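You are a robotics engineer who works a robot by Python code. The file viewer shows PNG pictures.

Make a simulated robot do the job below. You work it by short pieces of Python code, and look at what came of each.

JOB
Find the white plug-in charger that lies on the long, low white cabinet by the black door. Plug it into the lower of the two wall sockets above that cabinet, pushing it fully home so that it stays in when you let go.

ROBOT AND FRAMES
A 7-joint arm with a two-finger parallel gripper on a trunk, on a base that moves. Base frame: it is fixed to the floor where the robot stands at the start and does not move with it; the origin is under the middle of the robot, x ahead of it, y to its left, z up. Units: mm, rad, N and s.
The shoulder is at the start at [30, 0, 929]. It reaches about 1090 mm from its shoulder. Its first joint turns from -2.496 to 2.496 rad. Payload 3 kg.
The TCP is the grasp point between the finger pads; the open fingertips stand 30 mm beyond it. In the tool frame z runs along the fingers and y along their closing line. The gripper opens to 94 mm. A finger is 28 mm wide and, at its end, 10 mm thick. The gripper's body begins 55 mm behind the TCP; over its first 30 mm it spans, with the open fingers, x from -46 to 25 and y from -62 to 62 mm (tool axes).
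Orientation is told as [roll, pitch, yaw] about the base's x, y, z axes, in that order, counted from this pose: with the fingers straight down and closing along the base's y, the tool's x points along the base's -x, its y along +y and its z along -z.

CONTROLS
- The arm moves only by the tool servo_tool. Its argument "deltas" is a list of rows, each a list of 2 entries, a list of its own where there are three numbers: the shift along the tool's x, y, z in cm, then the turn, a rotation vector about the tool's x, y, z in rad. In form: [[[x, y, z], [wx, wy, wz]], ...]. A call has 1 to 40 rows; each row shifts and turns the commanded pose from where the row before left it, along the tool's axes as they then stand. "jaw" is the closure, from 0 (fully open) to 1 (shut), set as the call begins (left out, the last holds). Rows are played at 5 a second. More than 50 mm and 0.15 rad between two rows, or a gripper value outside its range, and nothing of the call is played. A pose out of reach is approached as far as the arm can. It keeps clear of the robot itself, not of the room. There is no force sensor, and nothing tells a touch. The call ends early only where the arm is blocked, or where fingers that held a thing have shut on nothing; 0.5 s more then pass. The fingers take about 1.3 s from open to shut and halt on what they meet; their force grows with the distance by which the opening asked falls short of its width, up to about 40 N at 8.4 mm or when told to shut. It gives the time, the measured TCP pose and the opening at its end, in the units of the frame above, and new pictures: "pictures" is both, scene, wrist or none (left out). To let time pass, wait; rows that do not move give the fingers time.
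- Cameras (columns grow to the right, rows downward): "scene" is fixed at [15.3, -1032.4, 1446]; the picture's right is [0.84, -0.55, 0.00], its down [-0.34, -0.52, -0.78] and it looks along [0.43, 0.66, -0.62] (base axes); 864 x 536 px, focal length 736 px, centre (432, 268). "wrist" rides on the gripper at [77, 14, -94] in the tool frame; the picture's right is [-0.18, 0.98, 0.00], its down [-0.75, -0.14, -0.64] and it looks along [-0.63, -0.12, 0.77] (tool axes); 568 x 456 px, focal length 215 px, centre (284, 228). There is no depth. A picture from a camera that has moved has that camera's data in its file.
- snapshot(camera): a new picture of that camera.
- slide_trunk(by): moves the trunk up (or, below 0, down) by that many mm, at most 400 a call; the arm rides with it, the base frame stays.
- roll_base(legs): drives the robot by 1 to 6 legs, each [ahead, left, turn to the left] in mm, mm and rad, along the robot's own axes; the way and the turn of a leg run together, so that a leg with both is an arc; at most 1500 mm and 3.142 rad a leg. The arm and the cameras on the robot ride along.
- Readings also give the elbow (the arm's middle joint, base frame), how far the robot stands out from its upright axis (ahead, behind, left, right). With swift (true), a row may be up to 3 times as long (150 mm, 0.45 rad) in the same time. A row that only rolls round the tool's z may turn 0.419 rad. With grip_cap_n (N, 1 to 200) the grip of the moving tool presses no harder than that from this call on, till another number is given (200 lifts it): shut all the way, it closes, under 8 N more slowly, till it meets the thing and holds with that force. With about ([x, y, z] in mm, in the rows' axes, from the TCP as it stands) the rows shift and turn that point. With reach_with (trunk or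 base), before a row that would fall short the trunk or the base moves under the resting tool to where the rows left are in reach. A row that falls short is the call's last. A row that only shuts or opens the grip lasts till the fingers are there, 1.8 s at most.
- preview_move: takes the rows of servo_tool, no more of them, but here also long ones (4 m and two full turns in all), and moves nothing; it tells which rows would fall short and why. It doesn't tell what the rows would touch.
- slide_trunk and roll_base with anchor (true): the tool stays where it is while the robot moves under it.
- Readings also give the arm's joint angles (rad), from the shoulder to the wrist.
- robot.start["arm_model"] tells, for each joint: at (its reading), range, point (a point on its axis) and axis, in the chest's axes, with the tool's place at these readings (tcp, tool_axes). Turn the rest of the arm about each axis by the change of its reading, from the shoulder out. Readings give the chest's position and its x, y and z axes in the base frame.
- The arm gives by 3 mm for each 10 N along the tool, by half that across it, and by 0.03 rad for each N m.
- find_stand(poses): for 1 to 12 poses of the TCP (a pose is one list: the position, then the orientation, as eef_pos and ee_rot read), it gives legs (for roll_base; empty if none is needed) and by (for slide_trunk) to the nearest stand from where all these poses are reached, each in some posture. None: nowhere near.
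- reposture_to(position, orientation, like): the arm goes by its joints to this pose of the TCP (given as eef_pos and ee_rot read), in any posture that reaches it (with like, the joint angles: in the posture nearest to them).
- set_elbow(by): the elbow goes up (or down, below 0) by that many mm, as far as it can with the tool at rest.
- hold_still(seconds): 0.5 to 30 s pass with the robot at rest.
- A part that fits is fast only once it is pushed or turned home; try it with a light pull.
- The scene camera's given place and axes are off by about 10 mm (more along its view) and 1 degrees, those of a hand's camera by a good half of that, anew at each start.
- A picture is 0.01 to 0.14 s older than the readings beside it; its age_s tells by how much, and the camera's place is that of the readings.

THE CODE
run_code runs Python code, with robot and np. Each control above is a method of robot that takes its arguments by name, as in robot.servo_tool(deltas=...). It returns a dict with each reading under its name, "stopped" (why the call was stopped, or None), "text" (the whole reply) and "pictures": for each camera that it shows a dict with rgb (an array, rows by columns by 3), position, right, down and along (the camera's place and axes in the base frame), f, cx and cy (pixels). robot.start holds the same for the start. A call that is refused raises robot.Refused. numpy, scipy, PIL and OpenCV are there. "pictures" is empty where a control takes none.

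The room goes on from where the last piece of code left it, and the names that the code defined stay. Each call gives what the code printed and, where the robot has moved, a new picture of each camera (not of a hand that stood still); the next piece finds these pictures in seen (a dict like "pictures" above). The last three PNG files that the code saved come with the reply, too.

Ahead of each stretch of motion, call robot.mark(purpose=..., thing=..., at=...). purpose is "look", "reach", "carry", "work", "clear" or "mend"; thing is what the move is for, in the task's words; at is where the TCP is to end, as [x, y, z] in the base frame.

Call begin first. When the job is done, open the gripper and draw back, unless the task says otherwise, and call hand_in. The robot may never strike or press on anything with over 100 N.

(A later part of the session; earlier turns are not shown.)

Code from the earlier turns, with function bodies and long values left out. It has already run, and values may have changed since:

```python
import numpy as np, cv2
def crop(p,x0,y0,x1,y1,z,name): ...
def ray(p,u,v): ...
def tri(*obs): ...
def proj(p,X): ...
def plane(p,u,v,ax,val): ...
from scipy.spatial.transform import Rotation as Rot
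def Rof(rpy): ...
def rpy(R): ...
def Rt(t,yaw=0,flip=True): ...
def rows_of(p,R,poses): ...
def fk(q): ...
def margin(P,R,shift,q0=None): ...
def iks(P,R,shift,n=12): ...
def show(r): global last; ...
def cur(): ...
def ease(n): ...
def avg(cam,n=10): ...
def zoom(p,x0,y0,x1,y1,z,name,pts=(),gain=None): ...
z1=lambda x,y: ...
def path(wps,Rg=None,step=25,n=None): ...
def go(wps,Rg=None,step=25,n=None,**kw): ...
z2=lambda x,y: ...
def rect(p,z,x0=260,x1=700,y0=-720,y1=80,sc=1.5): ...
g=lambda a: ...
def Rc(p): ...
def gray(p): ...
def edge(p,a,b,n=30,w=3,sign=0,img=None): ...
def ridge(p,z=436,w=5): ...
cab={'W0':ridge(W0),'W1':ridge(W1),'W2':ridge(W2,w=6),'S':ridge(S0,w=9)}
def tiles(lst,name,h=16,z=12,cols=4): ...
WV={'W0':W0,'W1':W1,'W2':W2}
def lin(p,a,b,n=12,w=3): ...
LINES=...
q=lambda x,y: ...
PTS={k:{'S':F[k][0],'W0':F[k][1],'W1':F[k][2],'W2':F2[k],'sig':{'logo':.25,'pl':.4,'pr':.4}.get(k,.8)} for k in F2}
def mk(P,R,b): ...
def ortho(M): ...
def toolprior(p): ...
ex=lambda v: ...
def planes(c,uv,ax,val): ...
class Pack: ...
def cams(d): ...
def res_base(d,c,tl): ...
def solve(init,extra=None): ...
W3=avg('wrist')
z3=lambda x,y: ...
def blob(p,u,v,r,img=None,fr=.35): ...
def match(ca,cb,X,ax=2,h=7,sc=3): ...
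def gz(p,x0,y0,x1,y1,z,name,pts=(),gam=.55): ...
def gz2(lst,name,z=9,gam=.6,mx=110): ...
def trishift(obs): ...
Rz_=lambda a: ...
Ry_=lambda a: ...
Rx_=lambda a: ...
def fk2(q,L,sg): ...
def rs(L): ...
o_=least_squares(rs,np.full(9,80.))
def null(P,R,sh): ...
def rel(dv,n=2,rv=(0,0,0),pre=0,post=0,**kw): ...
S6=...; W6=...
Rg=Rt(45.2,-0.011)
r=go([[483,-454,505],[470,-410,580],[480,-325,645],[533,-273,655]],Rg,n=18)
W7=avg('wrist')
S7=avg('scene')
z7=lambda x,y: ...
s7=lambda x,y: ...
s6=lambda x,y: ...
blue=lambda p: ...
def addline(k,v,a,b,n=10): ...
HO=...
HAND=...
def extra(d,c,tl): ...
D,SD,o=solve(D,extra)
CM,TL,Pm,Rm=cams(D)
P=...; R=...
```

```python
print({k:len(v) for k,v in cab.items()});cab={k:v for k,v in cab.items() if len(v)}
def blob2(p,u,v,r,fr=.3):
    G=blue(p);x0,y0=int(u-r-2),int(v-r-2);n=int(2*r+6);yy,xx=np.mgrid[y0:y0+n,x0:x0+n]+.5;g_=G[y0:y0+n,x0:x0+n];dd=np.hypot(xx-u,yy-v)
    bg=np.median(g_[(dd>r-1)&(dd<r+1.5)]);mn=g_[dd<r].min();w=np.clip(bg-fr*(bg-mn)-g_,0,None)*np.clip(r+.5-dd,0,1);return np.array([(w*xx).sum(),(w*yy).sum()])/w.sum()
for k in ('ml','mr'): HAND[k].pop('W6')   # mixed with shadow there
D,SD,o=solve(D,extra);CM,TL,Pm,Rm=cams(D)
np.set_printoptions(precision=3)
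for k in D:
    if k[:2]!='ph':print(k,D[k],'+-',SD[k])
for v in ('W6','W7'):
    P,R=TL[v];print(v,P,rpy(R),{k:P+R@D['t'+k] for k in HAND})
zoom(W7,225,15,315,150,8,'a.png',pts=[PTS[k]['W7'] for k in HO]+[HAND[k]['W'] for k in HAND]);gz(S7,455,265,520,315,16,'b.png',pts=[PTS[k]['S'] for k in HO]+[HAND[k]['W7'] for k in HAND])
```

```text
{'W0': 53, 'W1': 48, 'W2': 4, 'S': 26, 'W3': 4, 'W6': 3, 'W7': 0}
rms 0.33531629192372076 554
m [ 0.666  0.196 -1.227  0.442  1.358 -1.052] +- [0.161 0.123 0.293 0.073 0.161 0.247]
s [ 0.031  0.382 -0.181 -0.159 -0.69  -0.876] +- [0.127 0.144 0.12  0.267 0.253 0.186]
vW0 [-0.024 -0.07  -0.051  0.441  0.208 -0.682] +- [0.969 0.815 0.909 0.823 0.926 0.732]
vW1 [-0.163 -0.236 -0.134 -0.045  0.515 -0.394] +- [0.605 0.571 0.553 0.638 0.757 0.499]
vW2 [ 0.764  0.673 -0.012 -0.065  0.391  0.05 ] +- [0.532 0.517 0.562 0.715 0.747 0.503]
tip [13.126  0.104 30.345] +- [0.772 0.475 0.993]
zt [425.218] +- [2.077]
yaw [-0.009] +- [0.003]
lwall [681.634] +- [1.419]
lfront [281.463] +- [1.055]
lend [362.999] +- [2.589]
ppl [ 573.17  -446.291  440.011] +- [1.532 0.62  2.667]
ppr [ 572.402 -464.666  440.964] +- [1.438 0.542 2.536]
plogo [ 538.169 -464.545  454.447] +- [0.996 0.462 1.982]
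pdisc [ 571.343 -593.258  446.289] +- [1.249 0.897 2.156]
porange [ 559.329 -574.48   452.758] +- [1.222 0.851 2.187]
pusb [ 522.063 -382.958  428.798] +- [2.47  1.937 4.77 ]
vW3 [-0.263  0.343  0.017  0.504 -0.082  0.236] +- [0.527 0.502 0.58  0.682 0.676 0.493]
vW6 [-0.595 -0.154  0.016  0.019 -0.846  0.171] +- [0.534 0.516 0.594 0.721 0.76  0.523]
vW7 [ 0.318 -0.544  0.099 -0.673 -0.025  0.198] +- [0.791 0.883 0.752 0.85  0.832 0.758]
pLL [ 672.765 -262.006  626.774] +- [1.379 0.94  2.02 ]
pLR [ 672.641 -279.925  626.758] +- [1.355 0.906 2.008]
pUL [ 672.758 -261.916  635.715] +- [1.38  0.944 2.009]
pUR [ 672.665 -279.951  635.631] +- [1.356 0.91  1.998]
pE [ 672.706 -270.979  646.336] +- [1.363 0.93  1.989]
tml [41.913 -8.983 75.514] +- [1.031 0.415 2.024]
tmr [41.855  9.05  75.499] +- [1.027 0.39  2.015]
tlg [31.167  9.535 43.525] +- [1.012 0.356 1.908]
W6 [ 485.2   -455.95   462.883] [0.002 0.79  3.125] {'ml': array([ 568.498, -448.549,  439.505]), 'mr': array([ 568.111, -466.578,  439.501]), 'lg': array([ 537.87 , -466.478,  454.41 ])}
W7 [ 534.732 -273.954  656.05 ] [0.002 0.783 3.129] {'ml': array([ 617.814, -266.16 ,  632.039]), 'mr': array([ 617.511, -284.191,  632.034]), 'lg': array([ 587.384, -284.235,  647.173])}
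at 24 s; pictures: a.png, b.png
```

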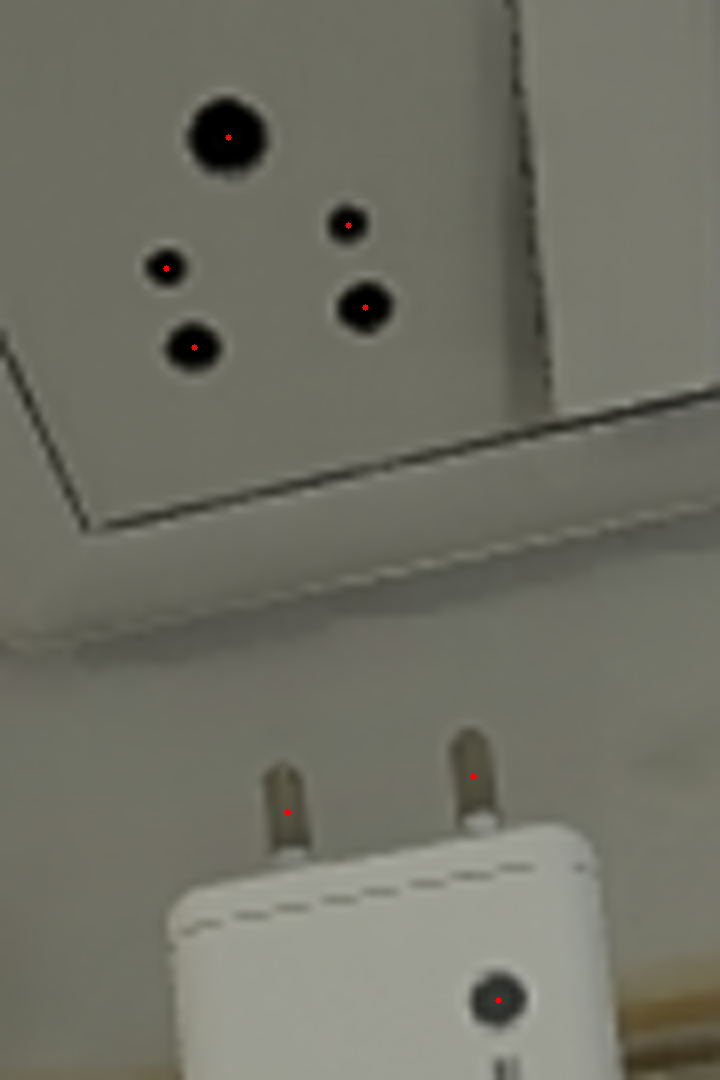

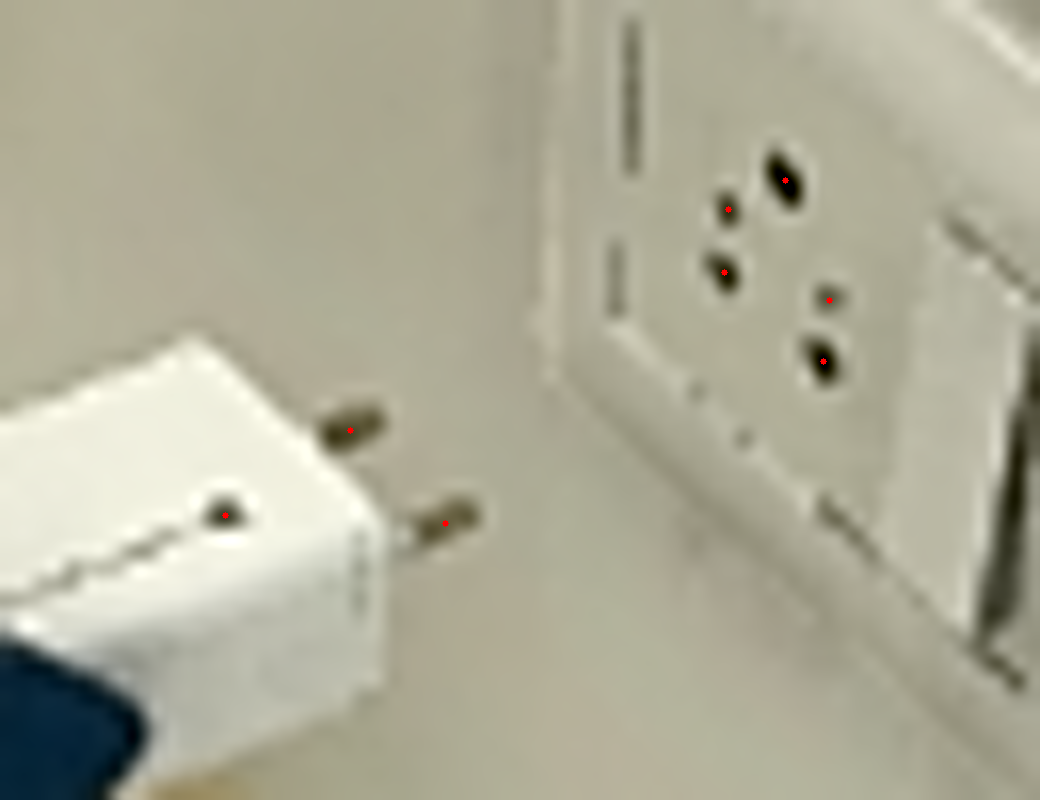

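```python
R6=TL['W6'][1];up_t=R6.T@[0,0,1.];y_t=np.array([0,-1.,0]);up_t-=y_t*(up_t@y_t);up_t/=np.linalg.norm(up_t);ax_t=np.cross(y_t,up_t)
Ct=np.column_stack([ax_t,y_t,up_t])   # charger axes in the tool
def state(v):
    P,R=TL[v];Wl=Rz_(D['yaw'][0]);tip=P+R@((D['tml']+D['tmr'])/2+4.7*ax_t);H=(D['pLL']+D['pLR'])/2
    return Wl.T@(tip-H),Rot.from_matrix(Wl.T@R@Ct).as_rotvec()
def plan(v,off,rot=True):
    P,R=TL[v];Wl=Rz_(D['yaw'][0]);Rn=Wl@Ct.T if rot else R;H=(D['pLL']+D['pLR'])/2
    Pn=H+Wl@np.array(off,float)-Rn@((D['tml']+D['tmr'])/2+4.7*ax_t);return Pn-P,Rot.from_matrix(Rn@R.T).as_rotvec()
print(state('W7'));dv,rv=plan('W7',[-4,0,0]);print(dv,rv)
r=rel(dv,n=5,rv=rv)
W8=avg('wrist');S8=avg('scene');print(toolprior(W8)[0],rpy(toolprior(W8)[1]))
zoom(W8,220,60,340,160,10,'a.png');gz(S8,465,255,535,315,15,'b.png')
```

```text
(array([-50.302,  -4.712,   5.235]), array([-0.001,  0.008, -0.005]))
[46.155  3.818 -5.904] [ 0.001 -0.008  0.005]
{'stopped': None, 't': 25.2, 'eef_pos': [579.7, -268.7, 649.7], 'ee_rot': [-0.005, 0.795, 3.129], 'opening': 37.5, 'joint angles': [-0.014, 0.436, 0.408, 0.482, -0.515, -0.274, 2.789], 'robot x, y, heading': [-13.9, -170.4, -0.008], 'trunk travel left (down, up)': [-21.0, 369.0]}
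[ 579.463 -269.126  649.426] [-0.005  0.794  3.129]
at 25 s; pictures: scene, wrist, a.png, b.png
```

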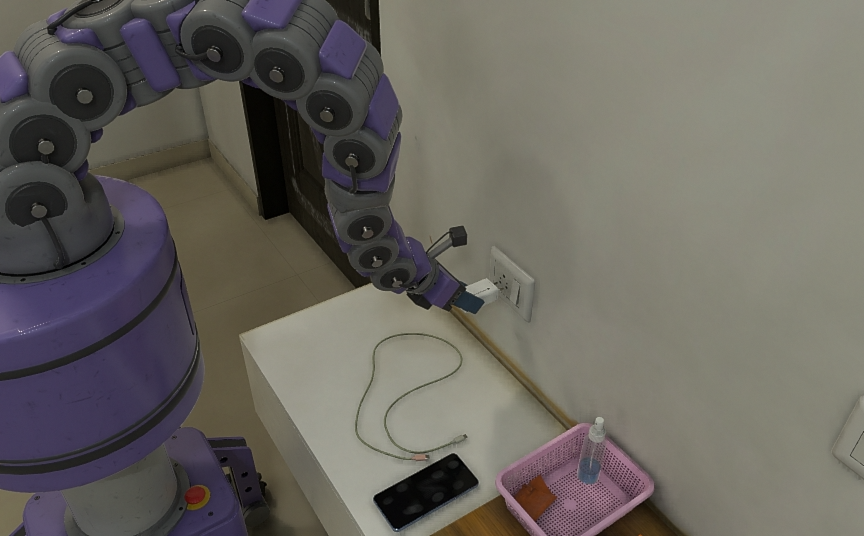

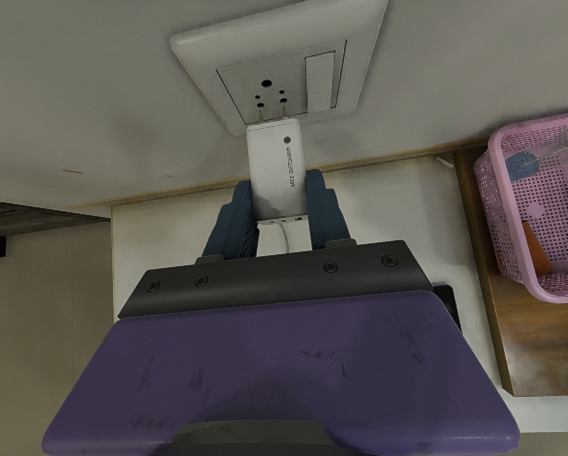

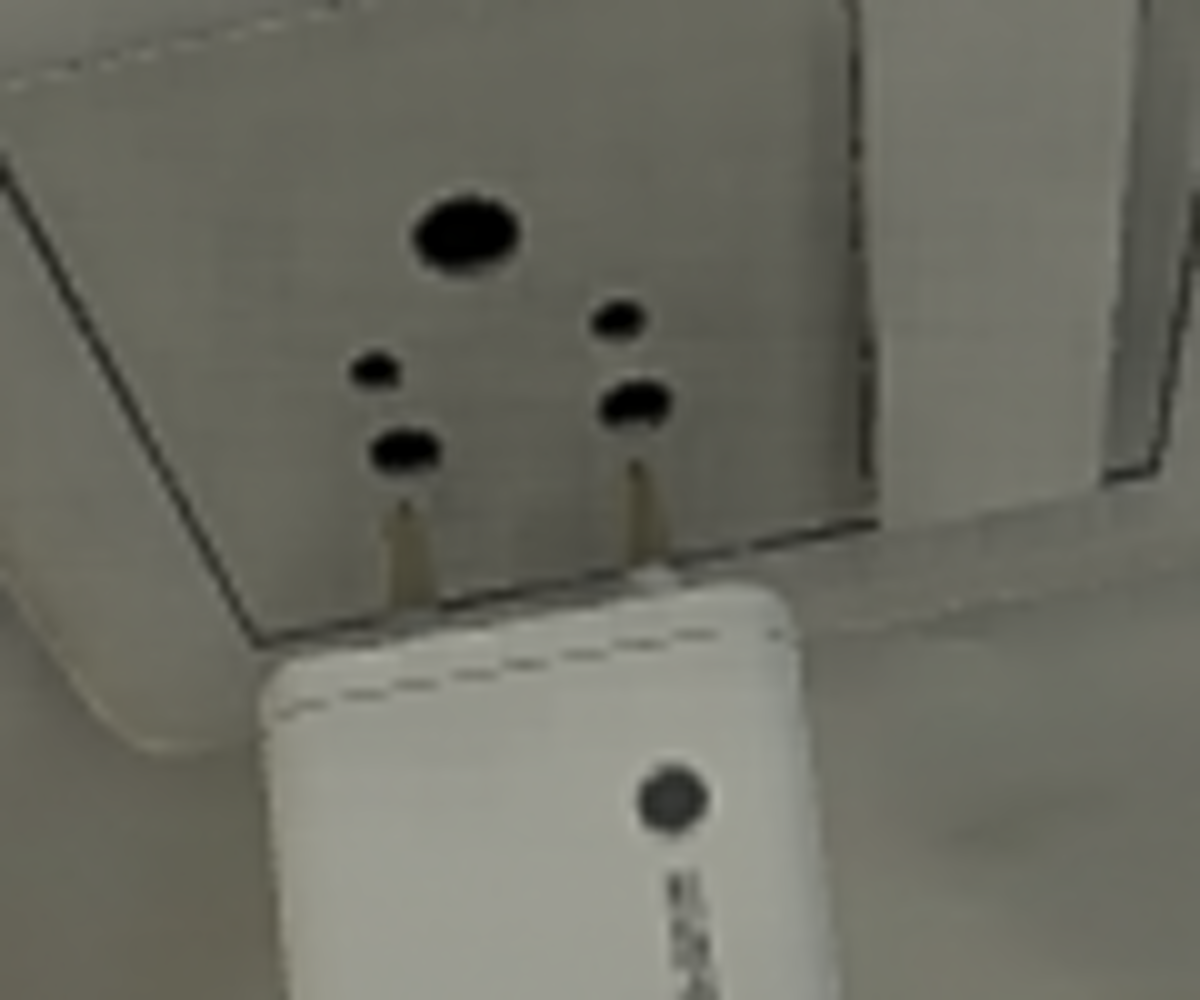

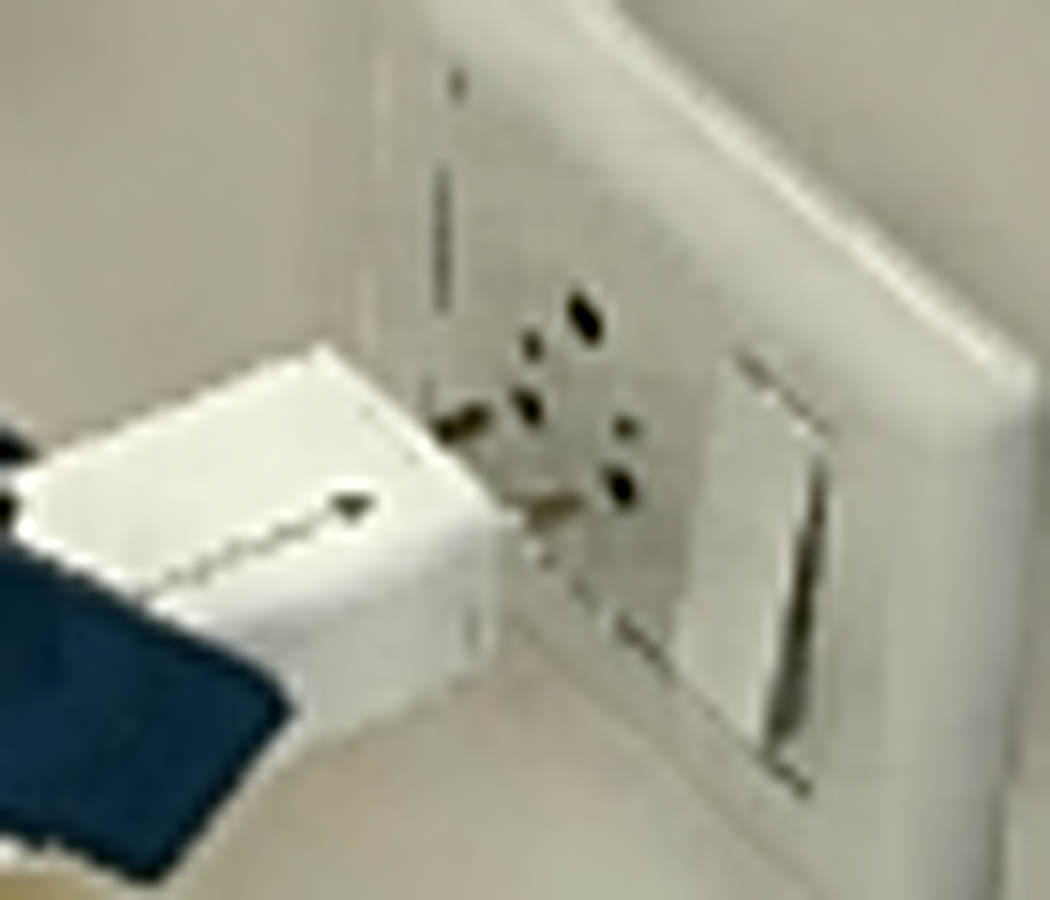

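```python
def addview(v,W,S,holes,hand):
    global D,SD,CM,TL,Pm,Rm,o_
    WV[v]=W;D['v'+v]=np.zeros(6);CM,TL,Pm,Rm=cams(D)
    addline('wall',v,(118,204),(225,184),6);addline('wall',v,(330,166),(425,151),6);addline('end',v,(112,215),(114,315),8);addline('front',v,(522,430),(562,430),4)
    for k in holes: PTS[k][v]=blob(W,*proj(CM[v],D['p'+k]),{'E':7.5,'L':5,'U':4}[k[0]],fr=.2)
    for k in hand: HAND[k][v]=blob(S,*proj(CM['S'],TL[v][0]+TL[v][1]@D['t'+k]),2 if k=='lg' else 2.8,blue(S),.3)
    D,SD,o_=solve(D,extra);CM,TL,Pm,Rm=cams(D);print(v,state(v),TL[v][0],rpy(TL[v][1]))
addview('W8',W8,S8,HO,['ml','mr','lg'])
print(state('W7'),D['yaw'],D['pLL'],D['pLR'])
print({k:{v:proj(CM['S'],TL[v][0]+TL[v][1]@D['t'+k])-uv for v,uv in HAND[k].items() if v!='W'} for k in HAND})
# spread of the estimate
cov=np.linalg.pinv(o_.jac.T@o_.jac);pk=Pack(D);D0,TL0=D,TL;sm=[]
for x in np.random.default_rng(0).multivariate_normal(o_.x,cov,100):
    D=pk(x);TL=cams(D)[1];sm.append(state('W8')[0])
D,TL=D0,TL0;print('sd',np.std(sm,0))
P,R=TL['W8'];print('front top edge',planes(CM['W8'],[(260,123.8),(285,119.3)],2,(P+R@D['tlg'])[2])[0],'tips',planes(CM['W8'],[z7(540,661),z7(681,635)],2,(P+R@D['tml'])[2])[0])
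```

```text
rms 0.37122599762052116 600
W8 (array([-4.94 ,  0.69 ,  0.589]), array([ 0.003, -0.004, -0.001])) [ 579.684 -269.317  650.033] [-0.005  0.795  3.13 ]
(array([-50.281,  -4.719,   5.264]), array([-0.001,  0.008, -0.006])) [-0.008] [ 672.525 -261.758  626.64 ] [ 672.407 -279.736  626.64 ]
{'ml': {'W7': array([0.004, 0.041]), 'W8': array([-0.157,  0.049])}, 'mr': {'W7': array([-0.021, -0.042]), 'W8': array([0.054, 0.046])}, 'lg': {'W6': array([-0.059, -0.028]), 'W7': array([-0.078,  0.04 ]), 'W8': array([ 0.064, -0.029])}}
sd [0.346 0.218 0.456]
front top edge [[ 647.591 -262.205  641.911]
 [ 647.229 -279.597  641.911]] tips [[ 668.1   -260.938  627.249]
 [ 667.657 -279.171  627.249]]
at 25 s; pictures: none, as the robot has not moved
```

```python
robot.mark(purpose='work',thing='white plug-in charger into the lower wall socket',at=[605,-270,649])
def steps(dvs,rv=(0,0,0),**kw):
    p,R=cur();Rn=ex(np.array(rv,float))@R;rows=rows_of(p,R,[(p+Rz_(D['yaw'][0])@np.array(d,float),Rn) for d in dvs])
    pv=robot.preview_move(deltas=rows)
    if 'every row' not in pv['text']: print('NOT MOVED',pv['text']);return
    r=robot.servo_tool(deltas=rows,**kw);show(r);return r
p,R=cur();print(robot.preview_move(deltas=rows_of(p,R,[(p+[a,0,0],R) for a in (10,20,30,40)]))['text'])
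r=steps([[2,-.6,-.5],[4.5,-.6,-.5],[7,-.6,-.5],[10,-.6,-.5]])
W9=avg('wrist');S9=avg('scene');print(toolprior(W9)[0],rpy(toolprior(W9)[1]),'logo',blob(W9,*HAND['lg']['W'],5),HAND['lg']['W'])
zoom(W9,220,60,340,160,10,'a.png');gz(S9,465,255,535,315,15,'b.png')
```

```text
every row is in reach
{'stopped': None, 't': 26.9, 'eef_pos': [589.7, -270.6, 649.3], 'ee_rot': [-0.004, 0.79, 3.132], 'opening': 37.5, 'joint angles': [-0.035, 0.438, 0.405, 0.469, -0.52, -0.262, 2.833], 'robot x, y, heading': [-13.9, -170.4, -0.008], 'trunk travel left (down, up)': [-21.0, 369.0]}
[ 589.768 -271.538  649.148] [-0.005  0.79   3.131] logo [287.245 140.151] [287.254 140.044]
at 27 s; pictures: scene, wrist, a.png, b.png
```

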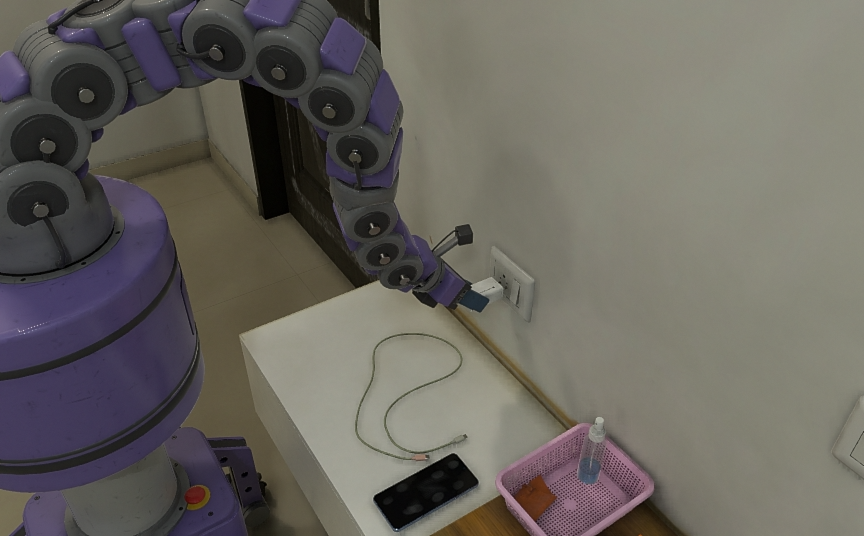

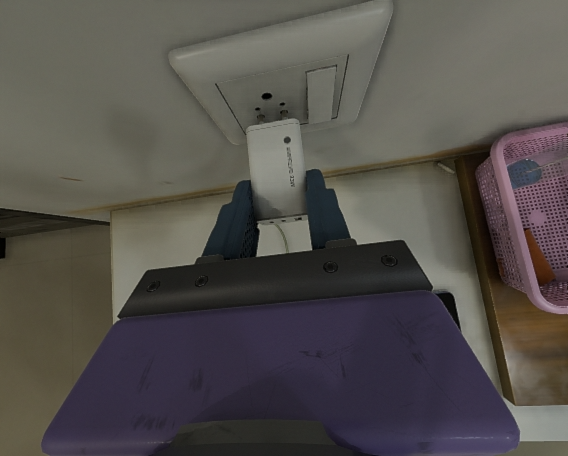

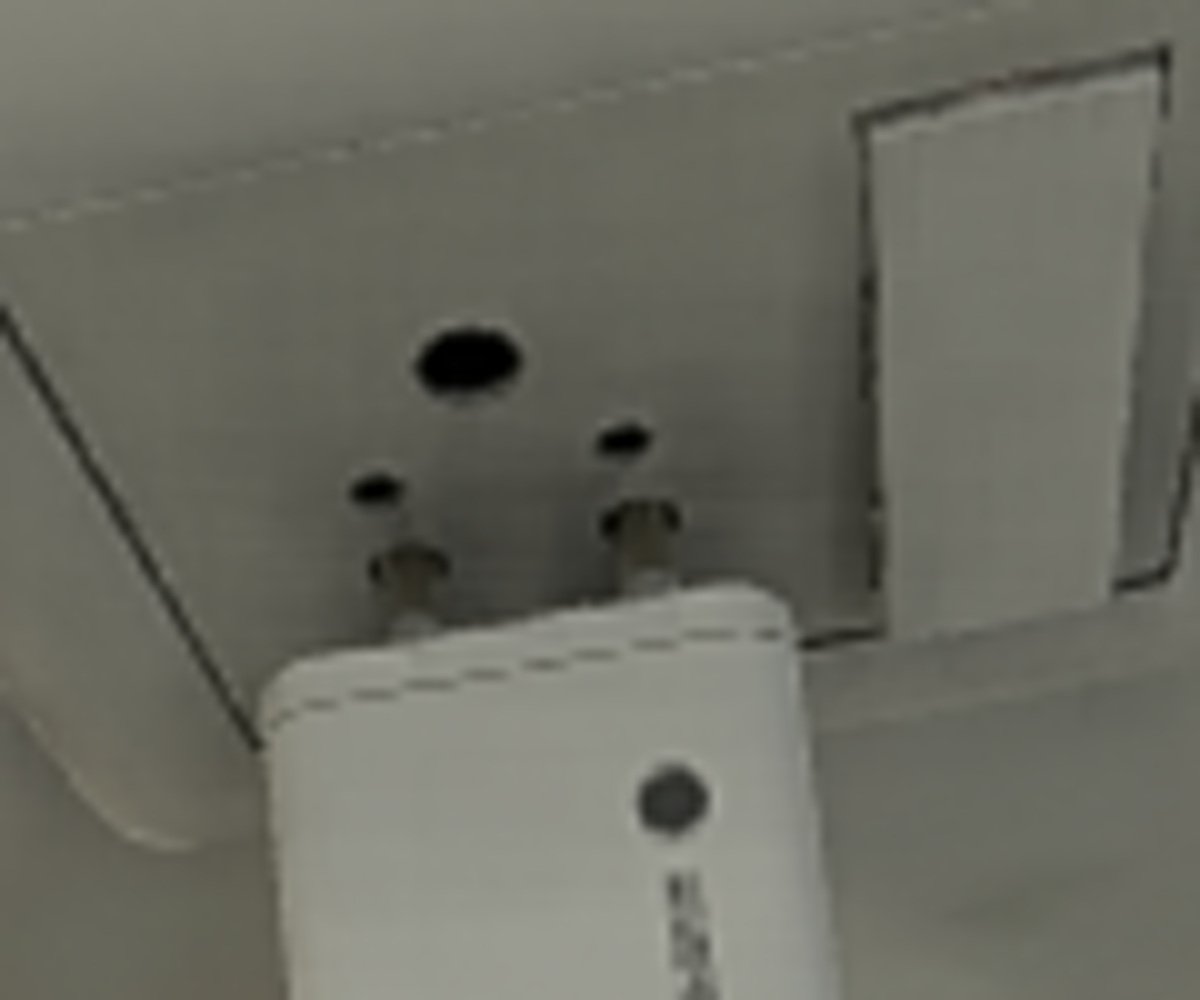

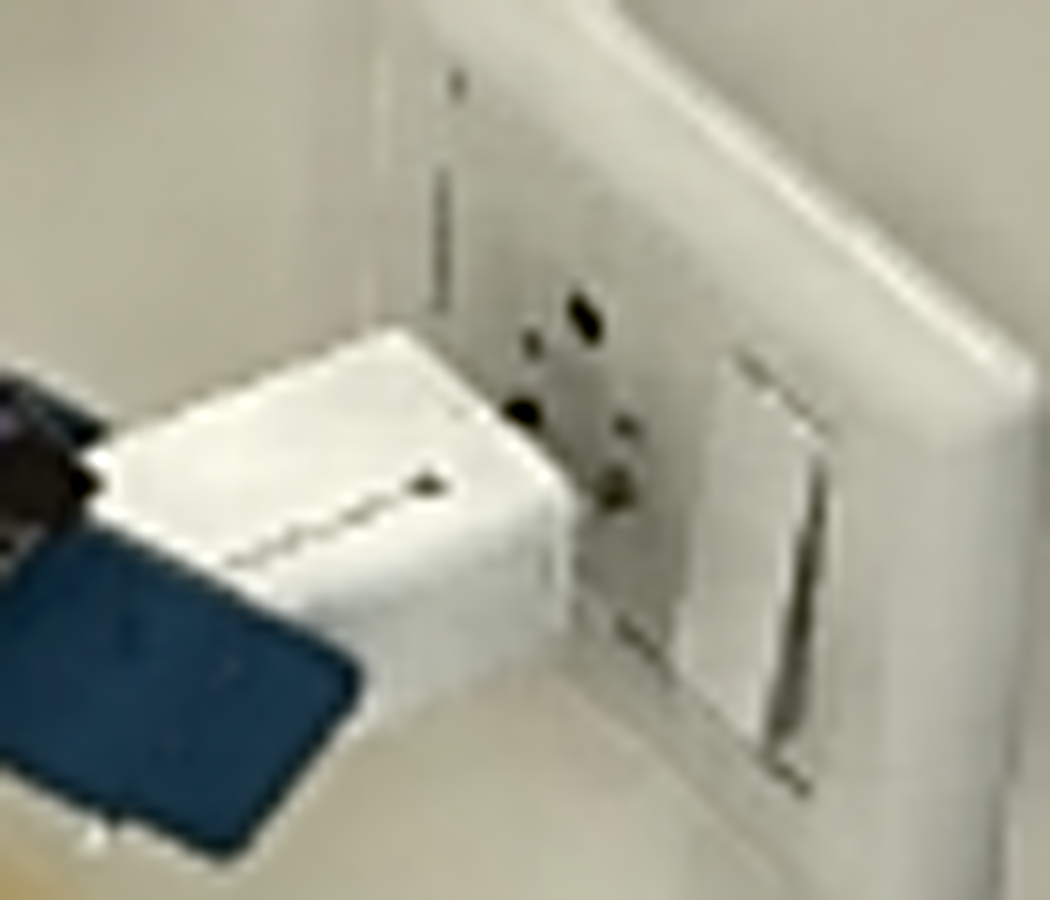

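```python
def addview(v,W,S,holes,hand=()):
    global D,SD,CM,TL,Pm,Rm,o_
    WV[v]=W;D['v'+v]=np.zeros(6);CM,TL,Pm,Rm=cams(D)
    addline('wall',v,(118,210),(215,192),6);addline('wall',v,(345,172),(425,160),6);addline('end',v,(112,225),(114,315),8)
    for k in holes: PTS[k][v]=blob(W,*proj(CM[v],D['p'+k]),{'E':7.5,'L':5,'U':4}[k[0]],fr=.25)
    for k in hand: HAND[k][v]=blob(S,*proj(CM['S'],TL[v][0]+TL[v][1]@D['t'+k]),2,blue(S),.3)
    D,SD,o_=solve(D,extra);CM,TL,Pm,Rm=cams(D);print(v,state(v),TL[v][0],rpy(TL[v][1]))
addview('W9',W9,S9,['E','UL','UR'],['lg'])
off=state('W9')[0];cy_,cz_=np.clip(-off[1:]*.7,-.6,.6)
r=steps([[a,cy_,cz_] for a in (3,6,9,12,14.5,17,19)])
W10=avg('wrist');S10=avg('scene');print(toolprior(W10)[0],rpy(toolprior(W10)[1]),'logo',blob(W10,*HAND['lg']['W'],5))
zoom(W10,220,70,340,170,10,'a.png');gz(S10,465,255,535,315,15,'b.png')
```

```text
rms 0.39814563858408186 634
W9 (array([ 5.287, -0.006, -0.768]), array([ 0.003, -0.   ,  0.   ])) [ 589.89  -270.57   649.141] [-0.004  0.79   3.13 ]
{'stopped': None, 't': 28.5, 'eef_pos': [600.5, -271.0, 648.4], 'ee_rot': [-0.004, 0.781, 3.128], 'opening': 37.5, 'joint angles': [-0.063, 0.44, 0.4, 0.454, -0.511, -0.246, 2.875], 'robot x, y, heading': [-14.1, -170.4, -0.008], 'trunk travel left (down, up)': [-21.0, 369.0]}
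[ 600.504 -271.384  648.992] [-0.005  0.781  3.128] logo [287.25  140.136]
at 29 s; pictures: scene, wrist, a.png, b.png
```

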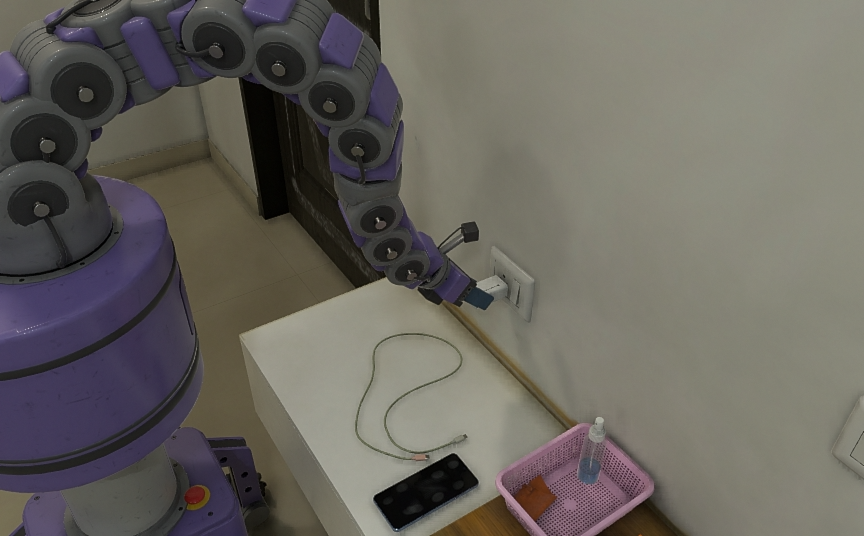

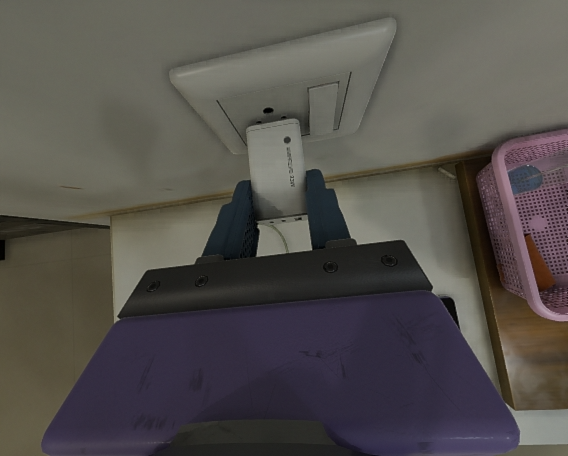

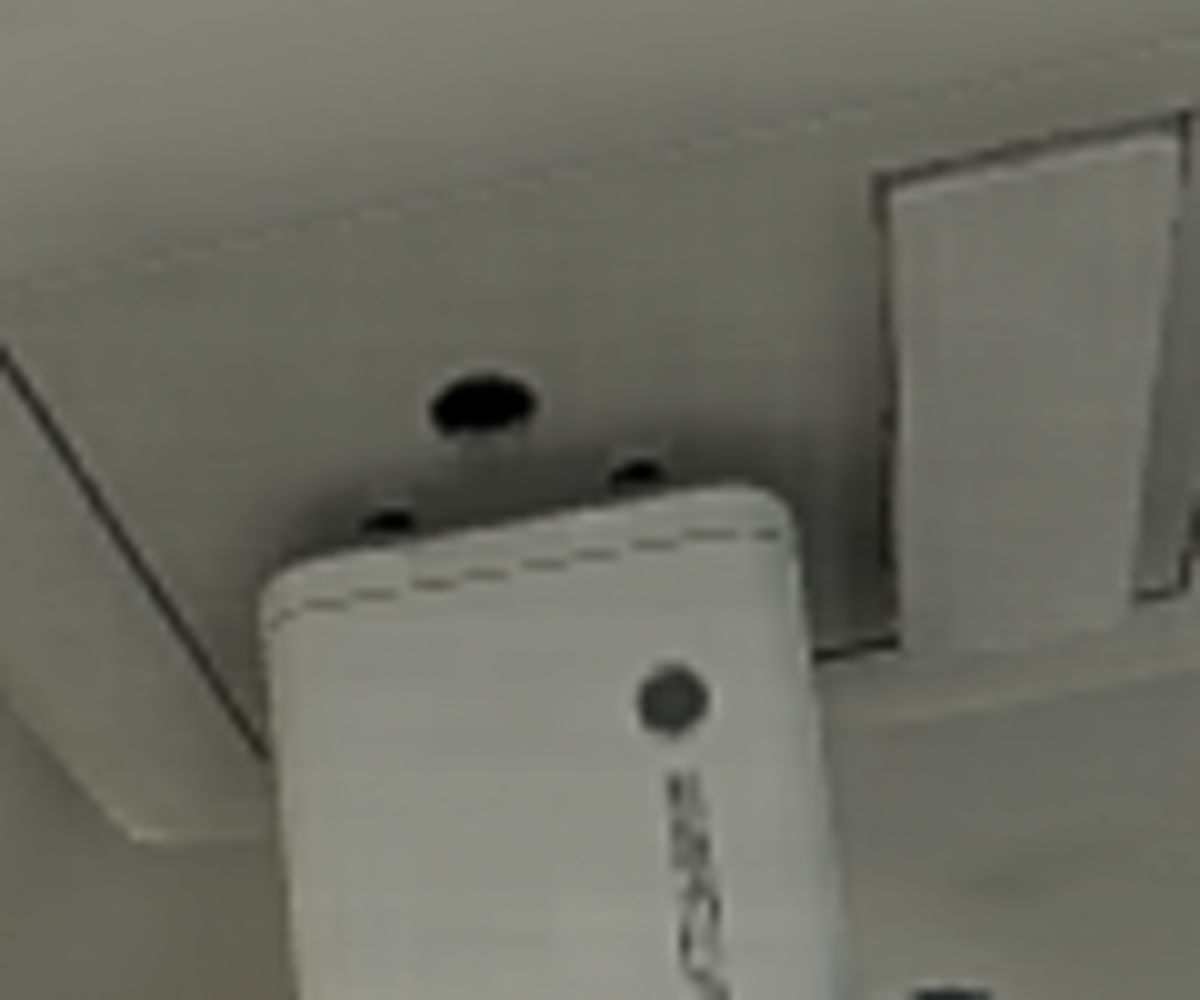

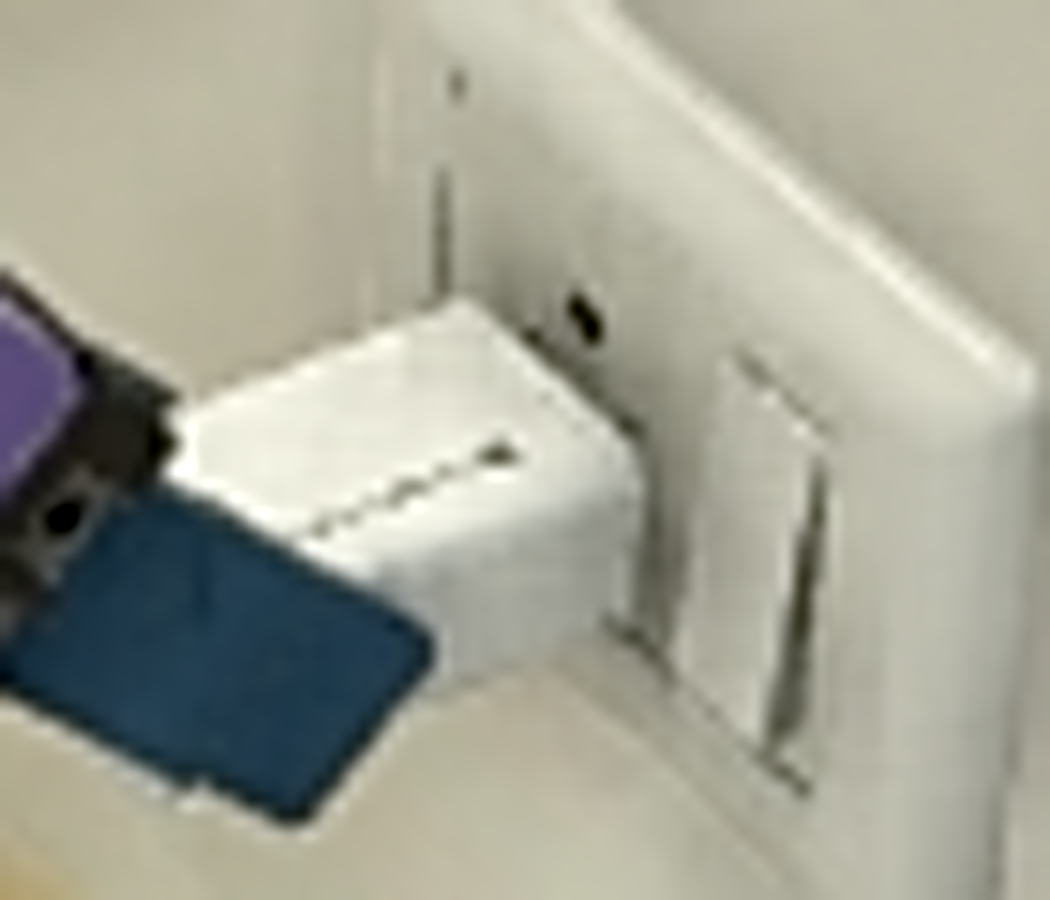

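```python
addview('W10',W10,S10,['E'],['lg'])
def gap(v):
    P,R=TL[v];W=WV[v];e=edge(W,(256,124.7),(286,119.3),6,2.5);X=planes(CM[v],e,2,(P+R@D['tlg'])[2]-.7)[0];n=Rz_(D['yaw'][0])[:,0]
    return (D['pE']-X)@n
print(gap('W10'),gap('W9'));print(last['text'])
S7b=S7;gz(S7,455,275,495,320,22,'a.png',gam=1);gz(W3,240,112,310,160,16,'b.png',gam=1)
```

```text
rms 0.42235564645439216 664
W10 (array([15.685, -0.209, -1.124]), array([ 0.004,  0.009, -0.003])) [ 600.471 -270.825  649.547] [-0.006  0.781  3.126]
[4.009 4.08  4.187 4.257 4.362 4.252] [14.442 14.607 14.589 14.498 14.662 14.716]
t: 28.5
eef_pos: [600.5, -271.0, 648.4]
ee_rot: [-0.004, 0.781, 3.128]
opening: 37.5
joint angles: [-0.063, 0.44, 0.4, 0.454, -0.511, -0.246, 2.875]
elbow: [397.4, -305.2, 1037.7]
joints allow a turn about the tool's z of: [0.0, -6.283]
trunk travel left (down, up): [-21.0, 369.0]
robot x, y, heading: [-14.1, -170.4, -0.008]
stands out: [644.0, 273.0, 254.0, 254.0]
chest position: [-10.2, -168.9, 1013.3]
chest axes: [[1.0, -0.0001, -0.0011], [0.0001, 1.0, 0.0002], [0.0011, -0.0002, 1.0]]
at 29 s; pictures: a.png, b.png
```

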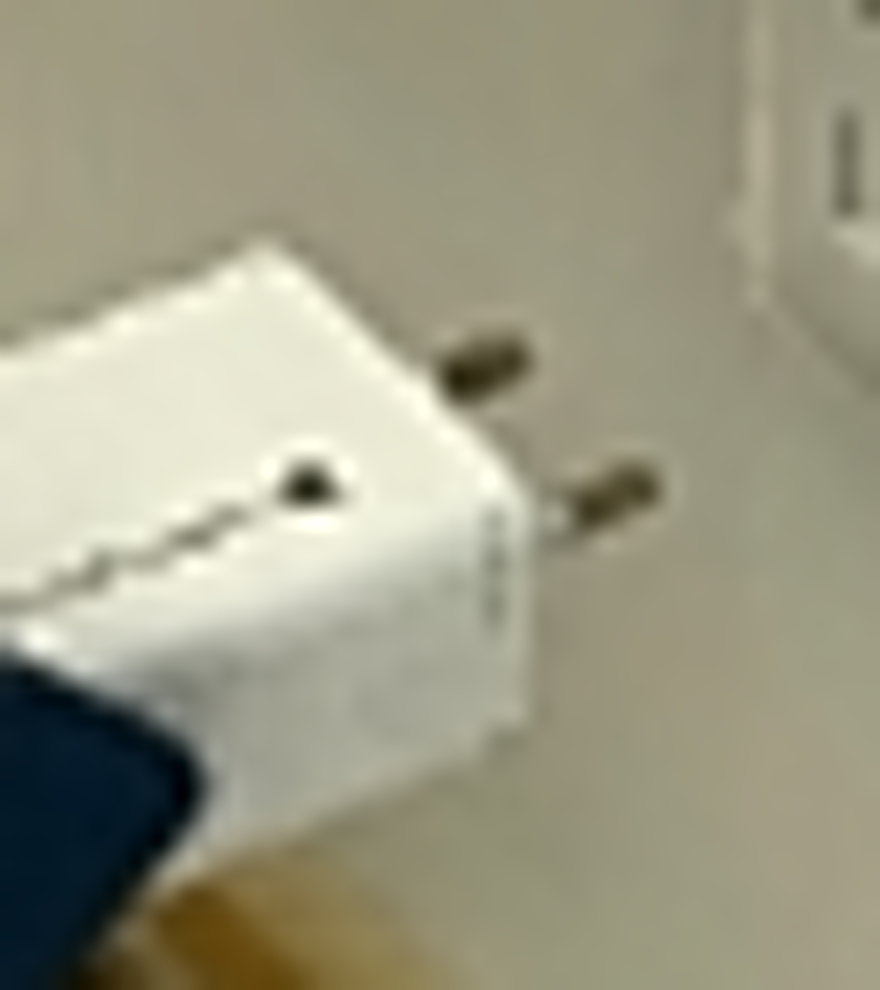

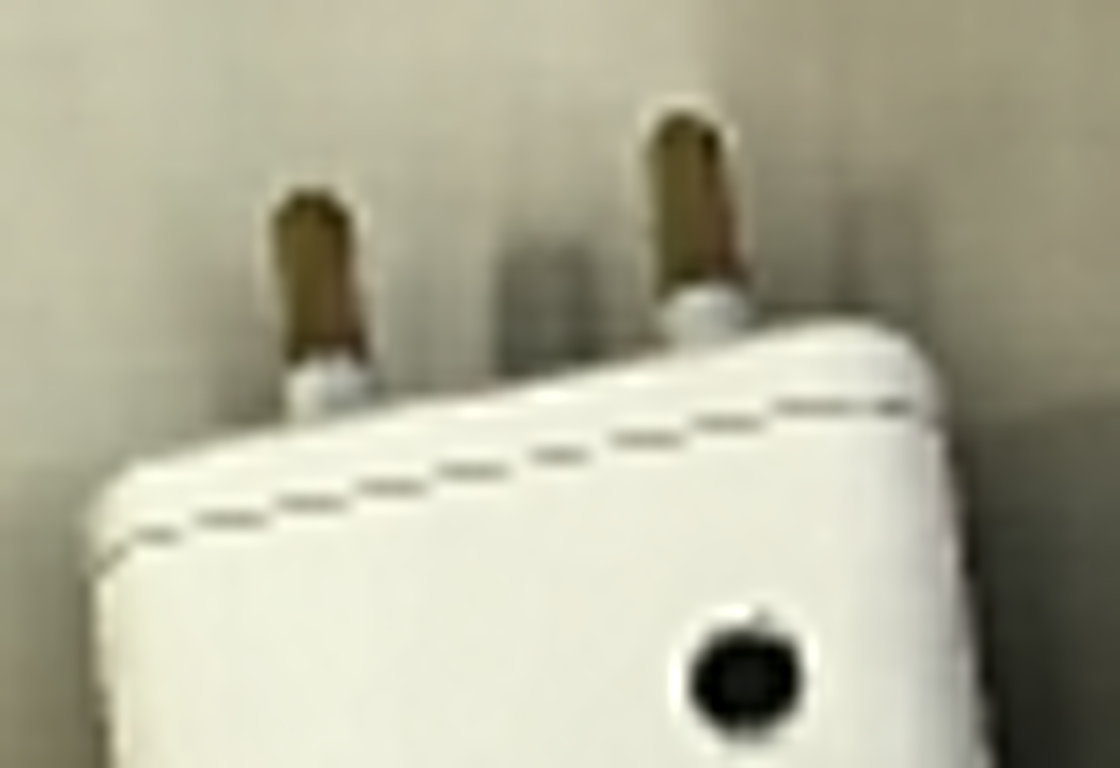

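```python
r=steps([[a,0.1,0.3] for a in (2,4,5.5,7)],rv=[-0.002,-0.008,0.002])
W11=avg('wrist');S11=avg('scene');print('logo',blob(W11,*HAND['lg']['W'],5))
addview('W11',W11,S11,['E'],['lg']);print(gap('W11'))
zoom(W11,220,70,340,170,10,'a.png');gz(S11,465,255,535,315,15,'b.png')
```

```text
{'stopped': None, 't': 29.4, 'eef_pos': [604.4, -270.7, 649.5], 'ee_rot': [-0.002, 0.778, 3.132], 'opening': 37.5, 'joint angles': [-0.072, 0.442, 0.398, 0.449, -0.508, -0.241, 2.887], 'robot x, y, heading': [-14.0, -170.4, -0.008], 'trunk travel left (down, up)': [-21.0, 369.0]}
logo [287.047 140.233]
rms 0.4299423584199318 694
W11 (array([19.635, -0.292, -0.93 ]), array([ 0.001,  0.012, -0.002])) [ 604.407 -271.074  649.992] [-0.002  0.778  3.129]
[0.489 0.478 0.36  0.422 0.555 0.508]
at 29 s; pictures: scene, wrist, a.png, b.png
```

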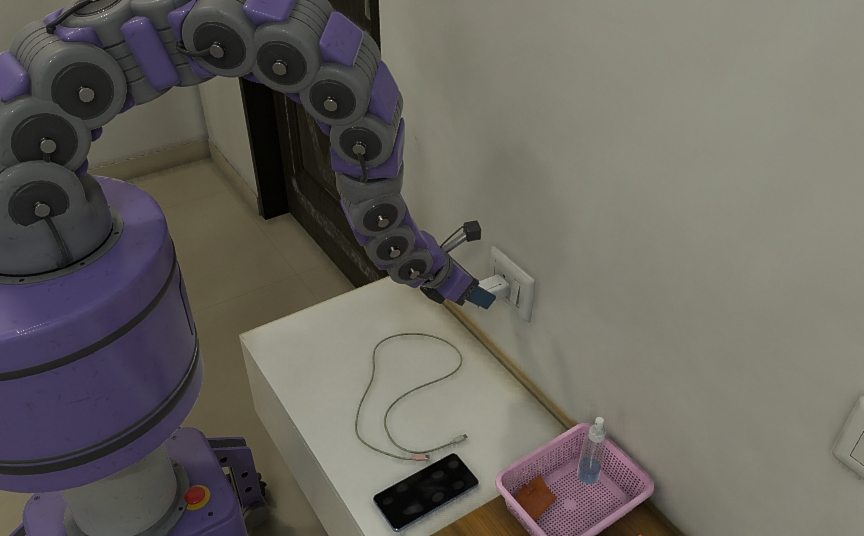

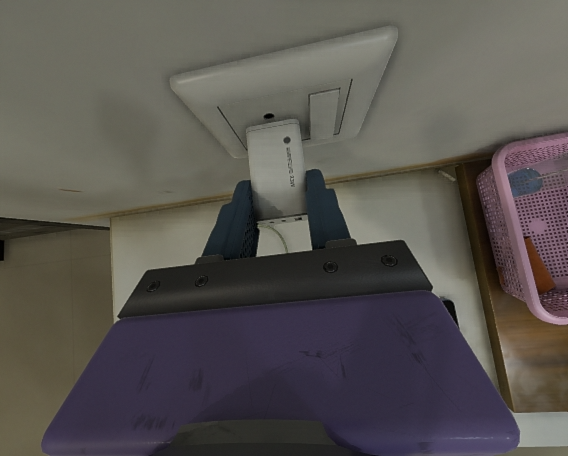

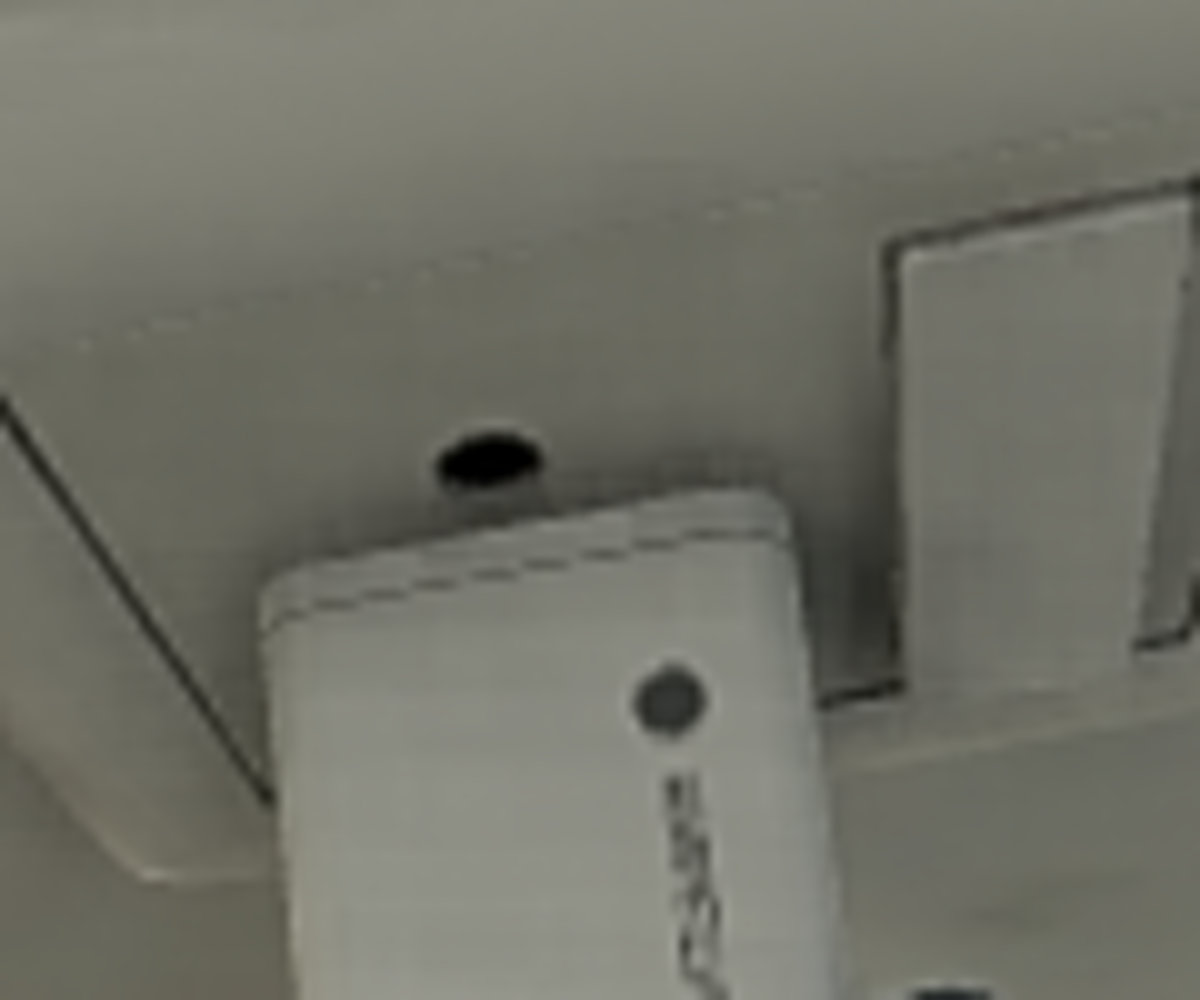

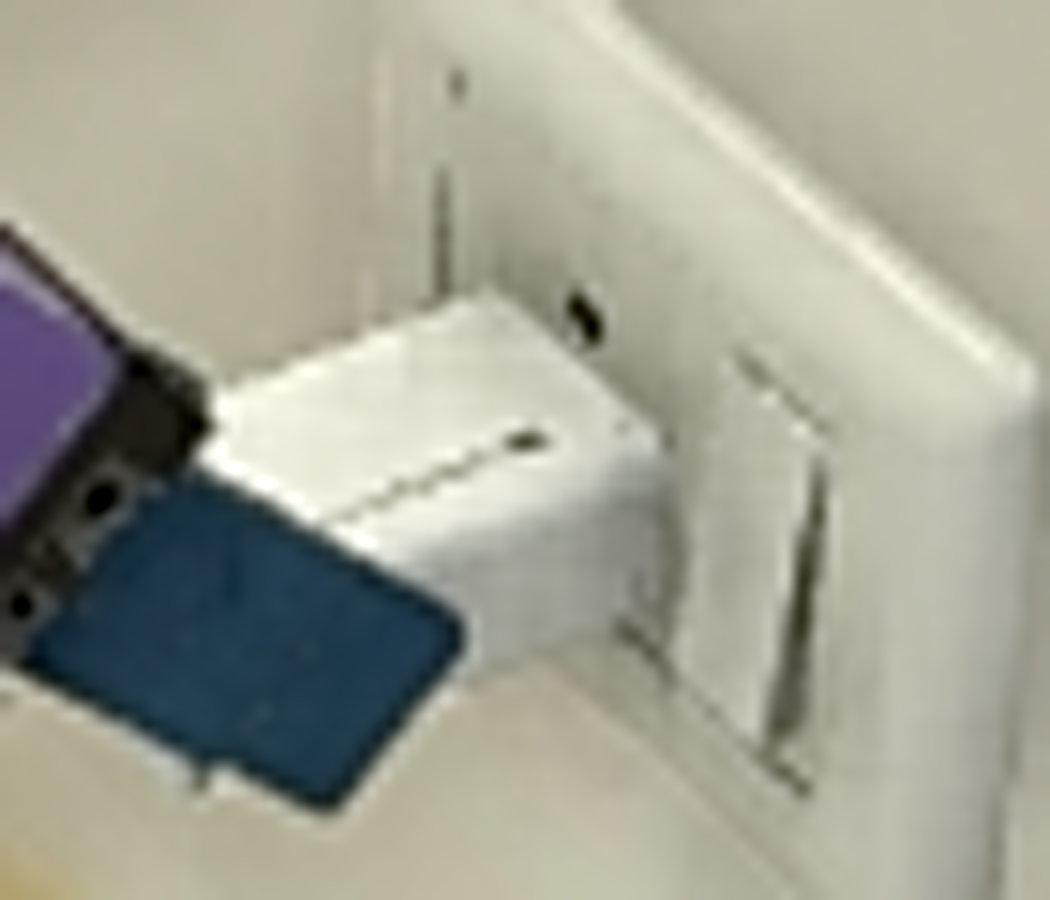

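```python
r=steps([[1.5,0,-0.2],[3,0,-0.4]],rv=[0,-0.005,0])
W12=avg('wrist');S12=avg('scene');print('logo',blob(W12,*HAND['lg']['W'],5))
addview('W12',W12,S12,['E'],['lg']);print(gap('W12'),gap('W11'),HAND['lg']['W11'],HAND['lg']['W12'],PTS['E']['W11'],PTS['E']['W12'])
zoom(W12,220,70,340,170,10,'a.png')
```

```text
{'stopped': 'stopped in row 2: the arm was blocked; the commanded pose is now the measured one', 't': 30.5, 'eef_pos': [604.5, -270.8, 649.4], 'ee_rot': [0.0, 0.778, 3.13], 'opening': 37.5, 'joint angles': [-0.072, 0.44, 0.4, 0.452, -0.504, -0.243, 2.878], 'robot x, y, heading': [-13.4, -170.4, -0.008], 'trunk travel left (down, up)': [-21.0, 369.0]}
logo [286.663 140.416]
rms 0.45187302222212805 724
W12 (array([19.498, -0.731, -0.595]), array([ 0.001,  0.011, -0.004])) [ 604.234 -271.419  650.252] [-0.001  0.779  3.128]
[0.791 0.822 0.709 0.704 0.735 0.731] [0.473 0.463 0.345 0.408 0.542 0.497] [500.155 284.497] [500.141 284.5  ] [269.068 116.999] [268.536 117.228]
at 31 s; pictures: scene, wrist, a.png
```

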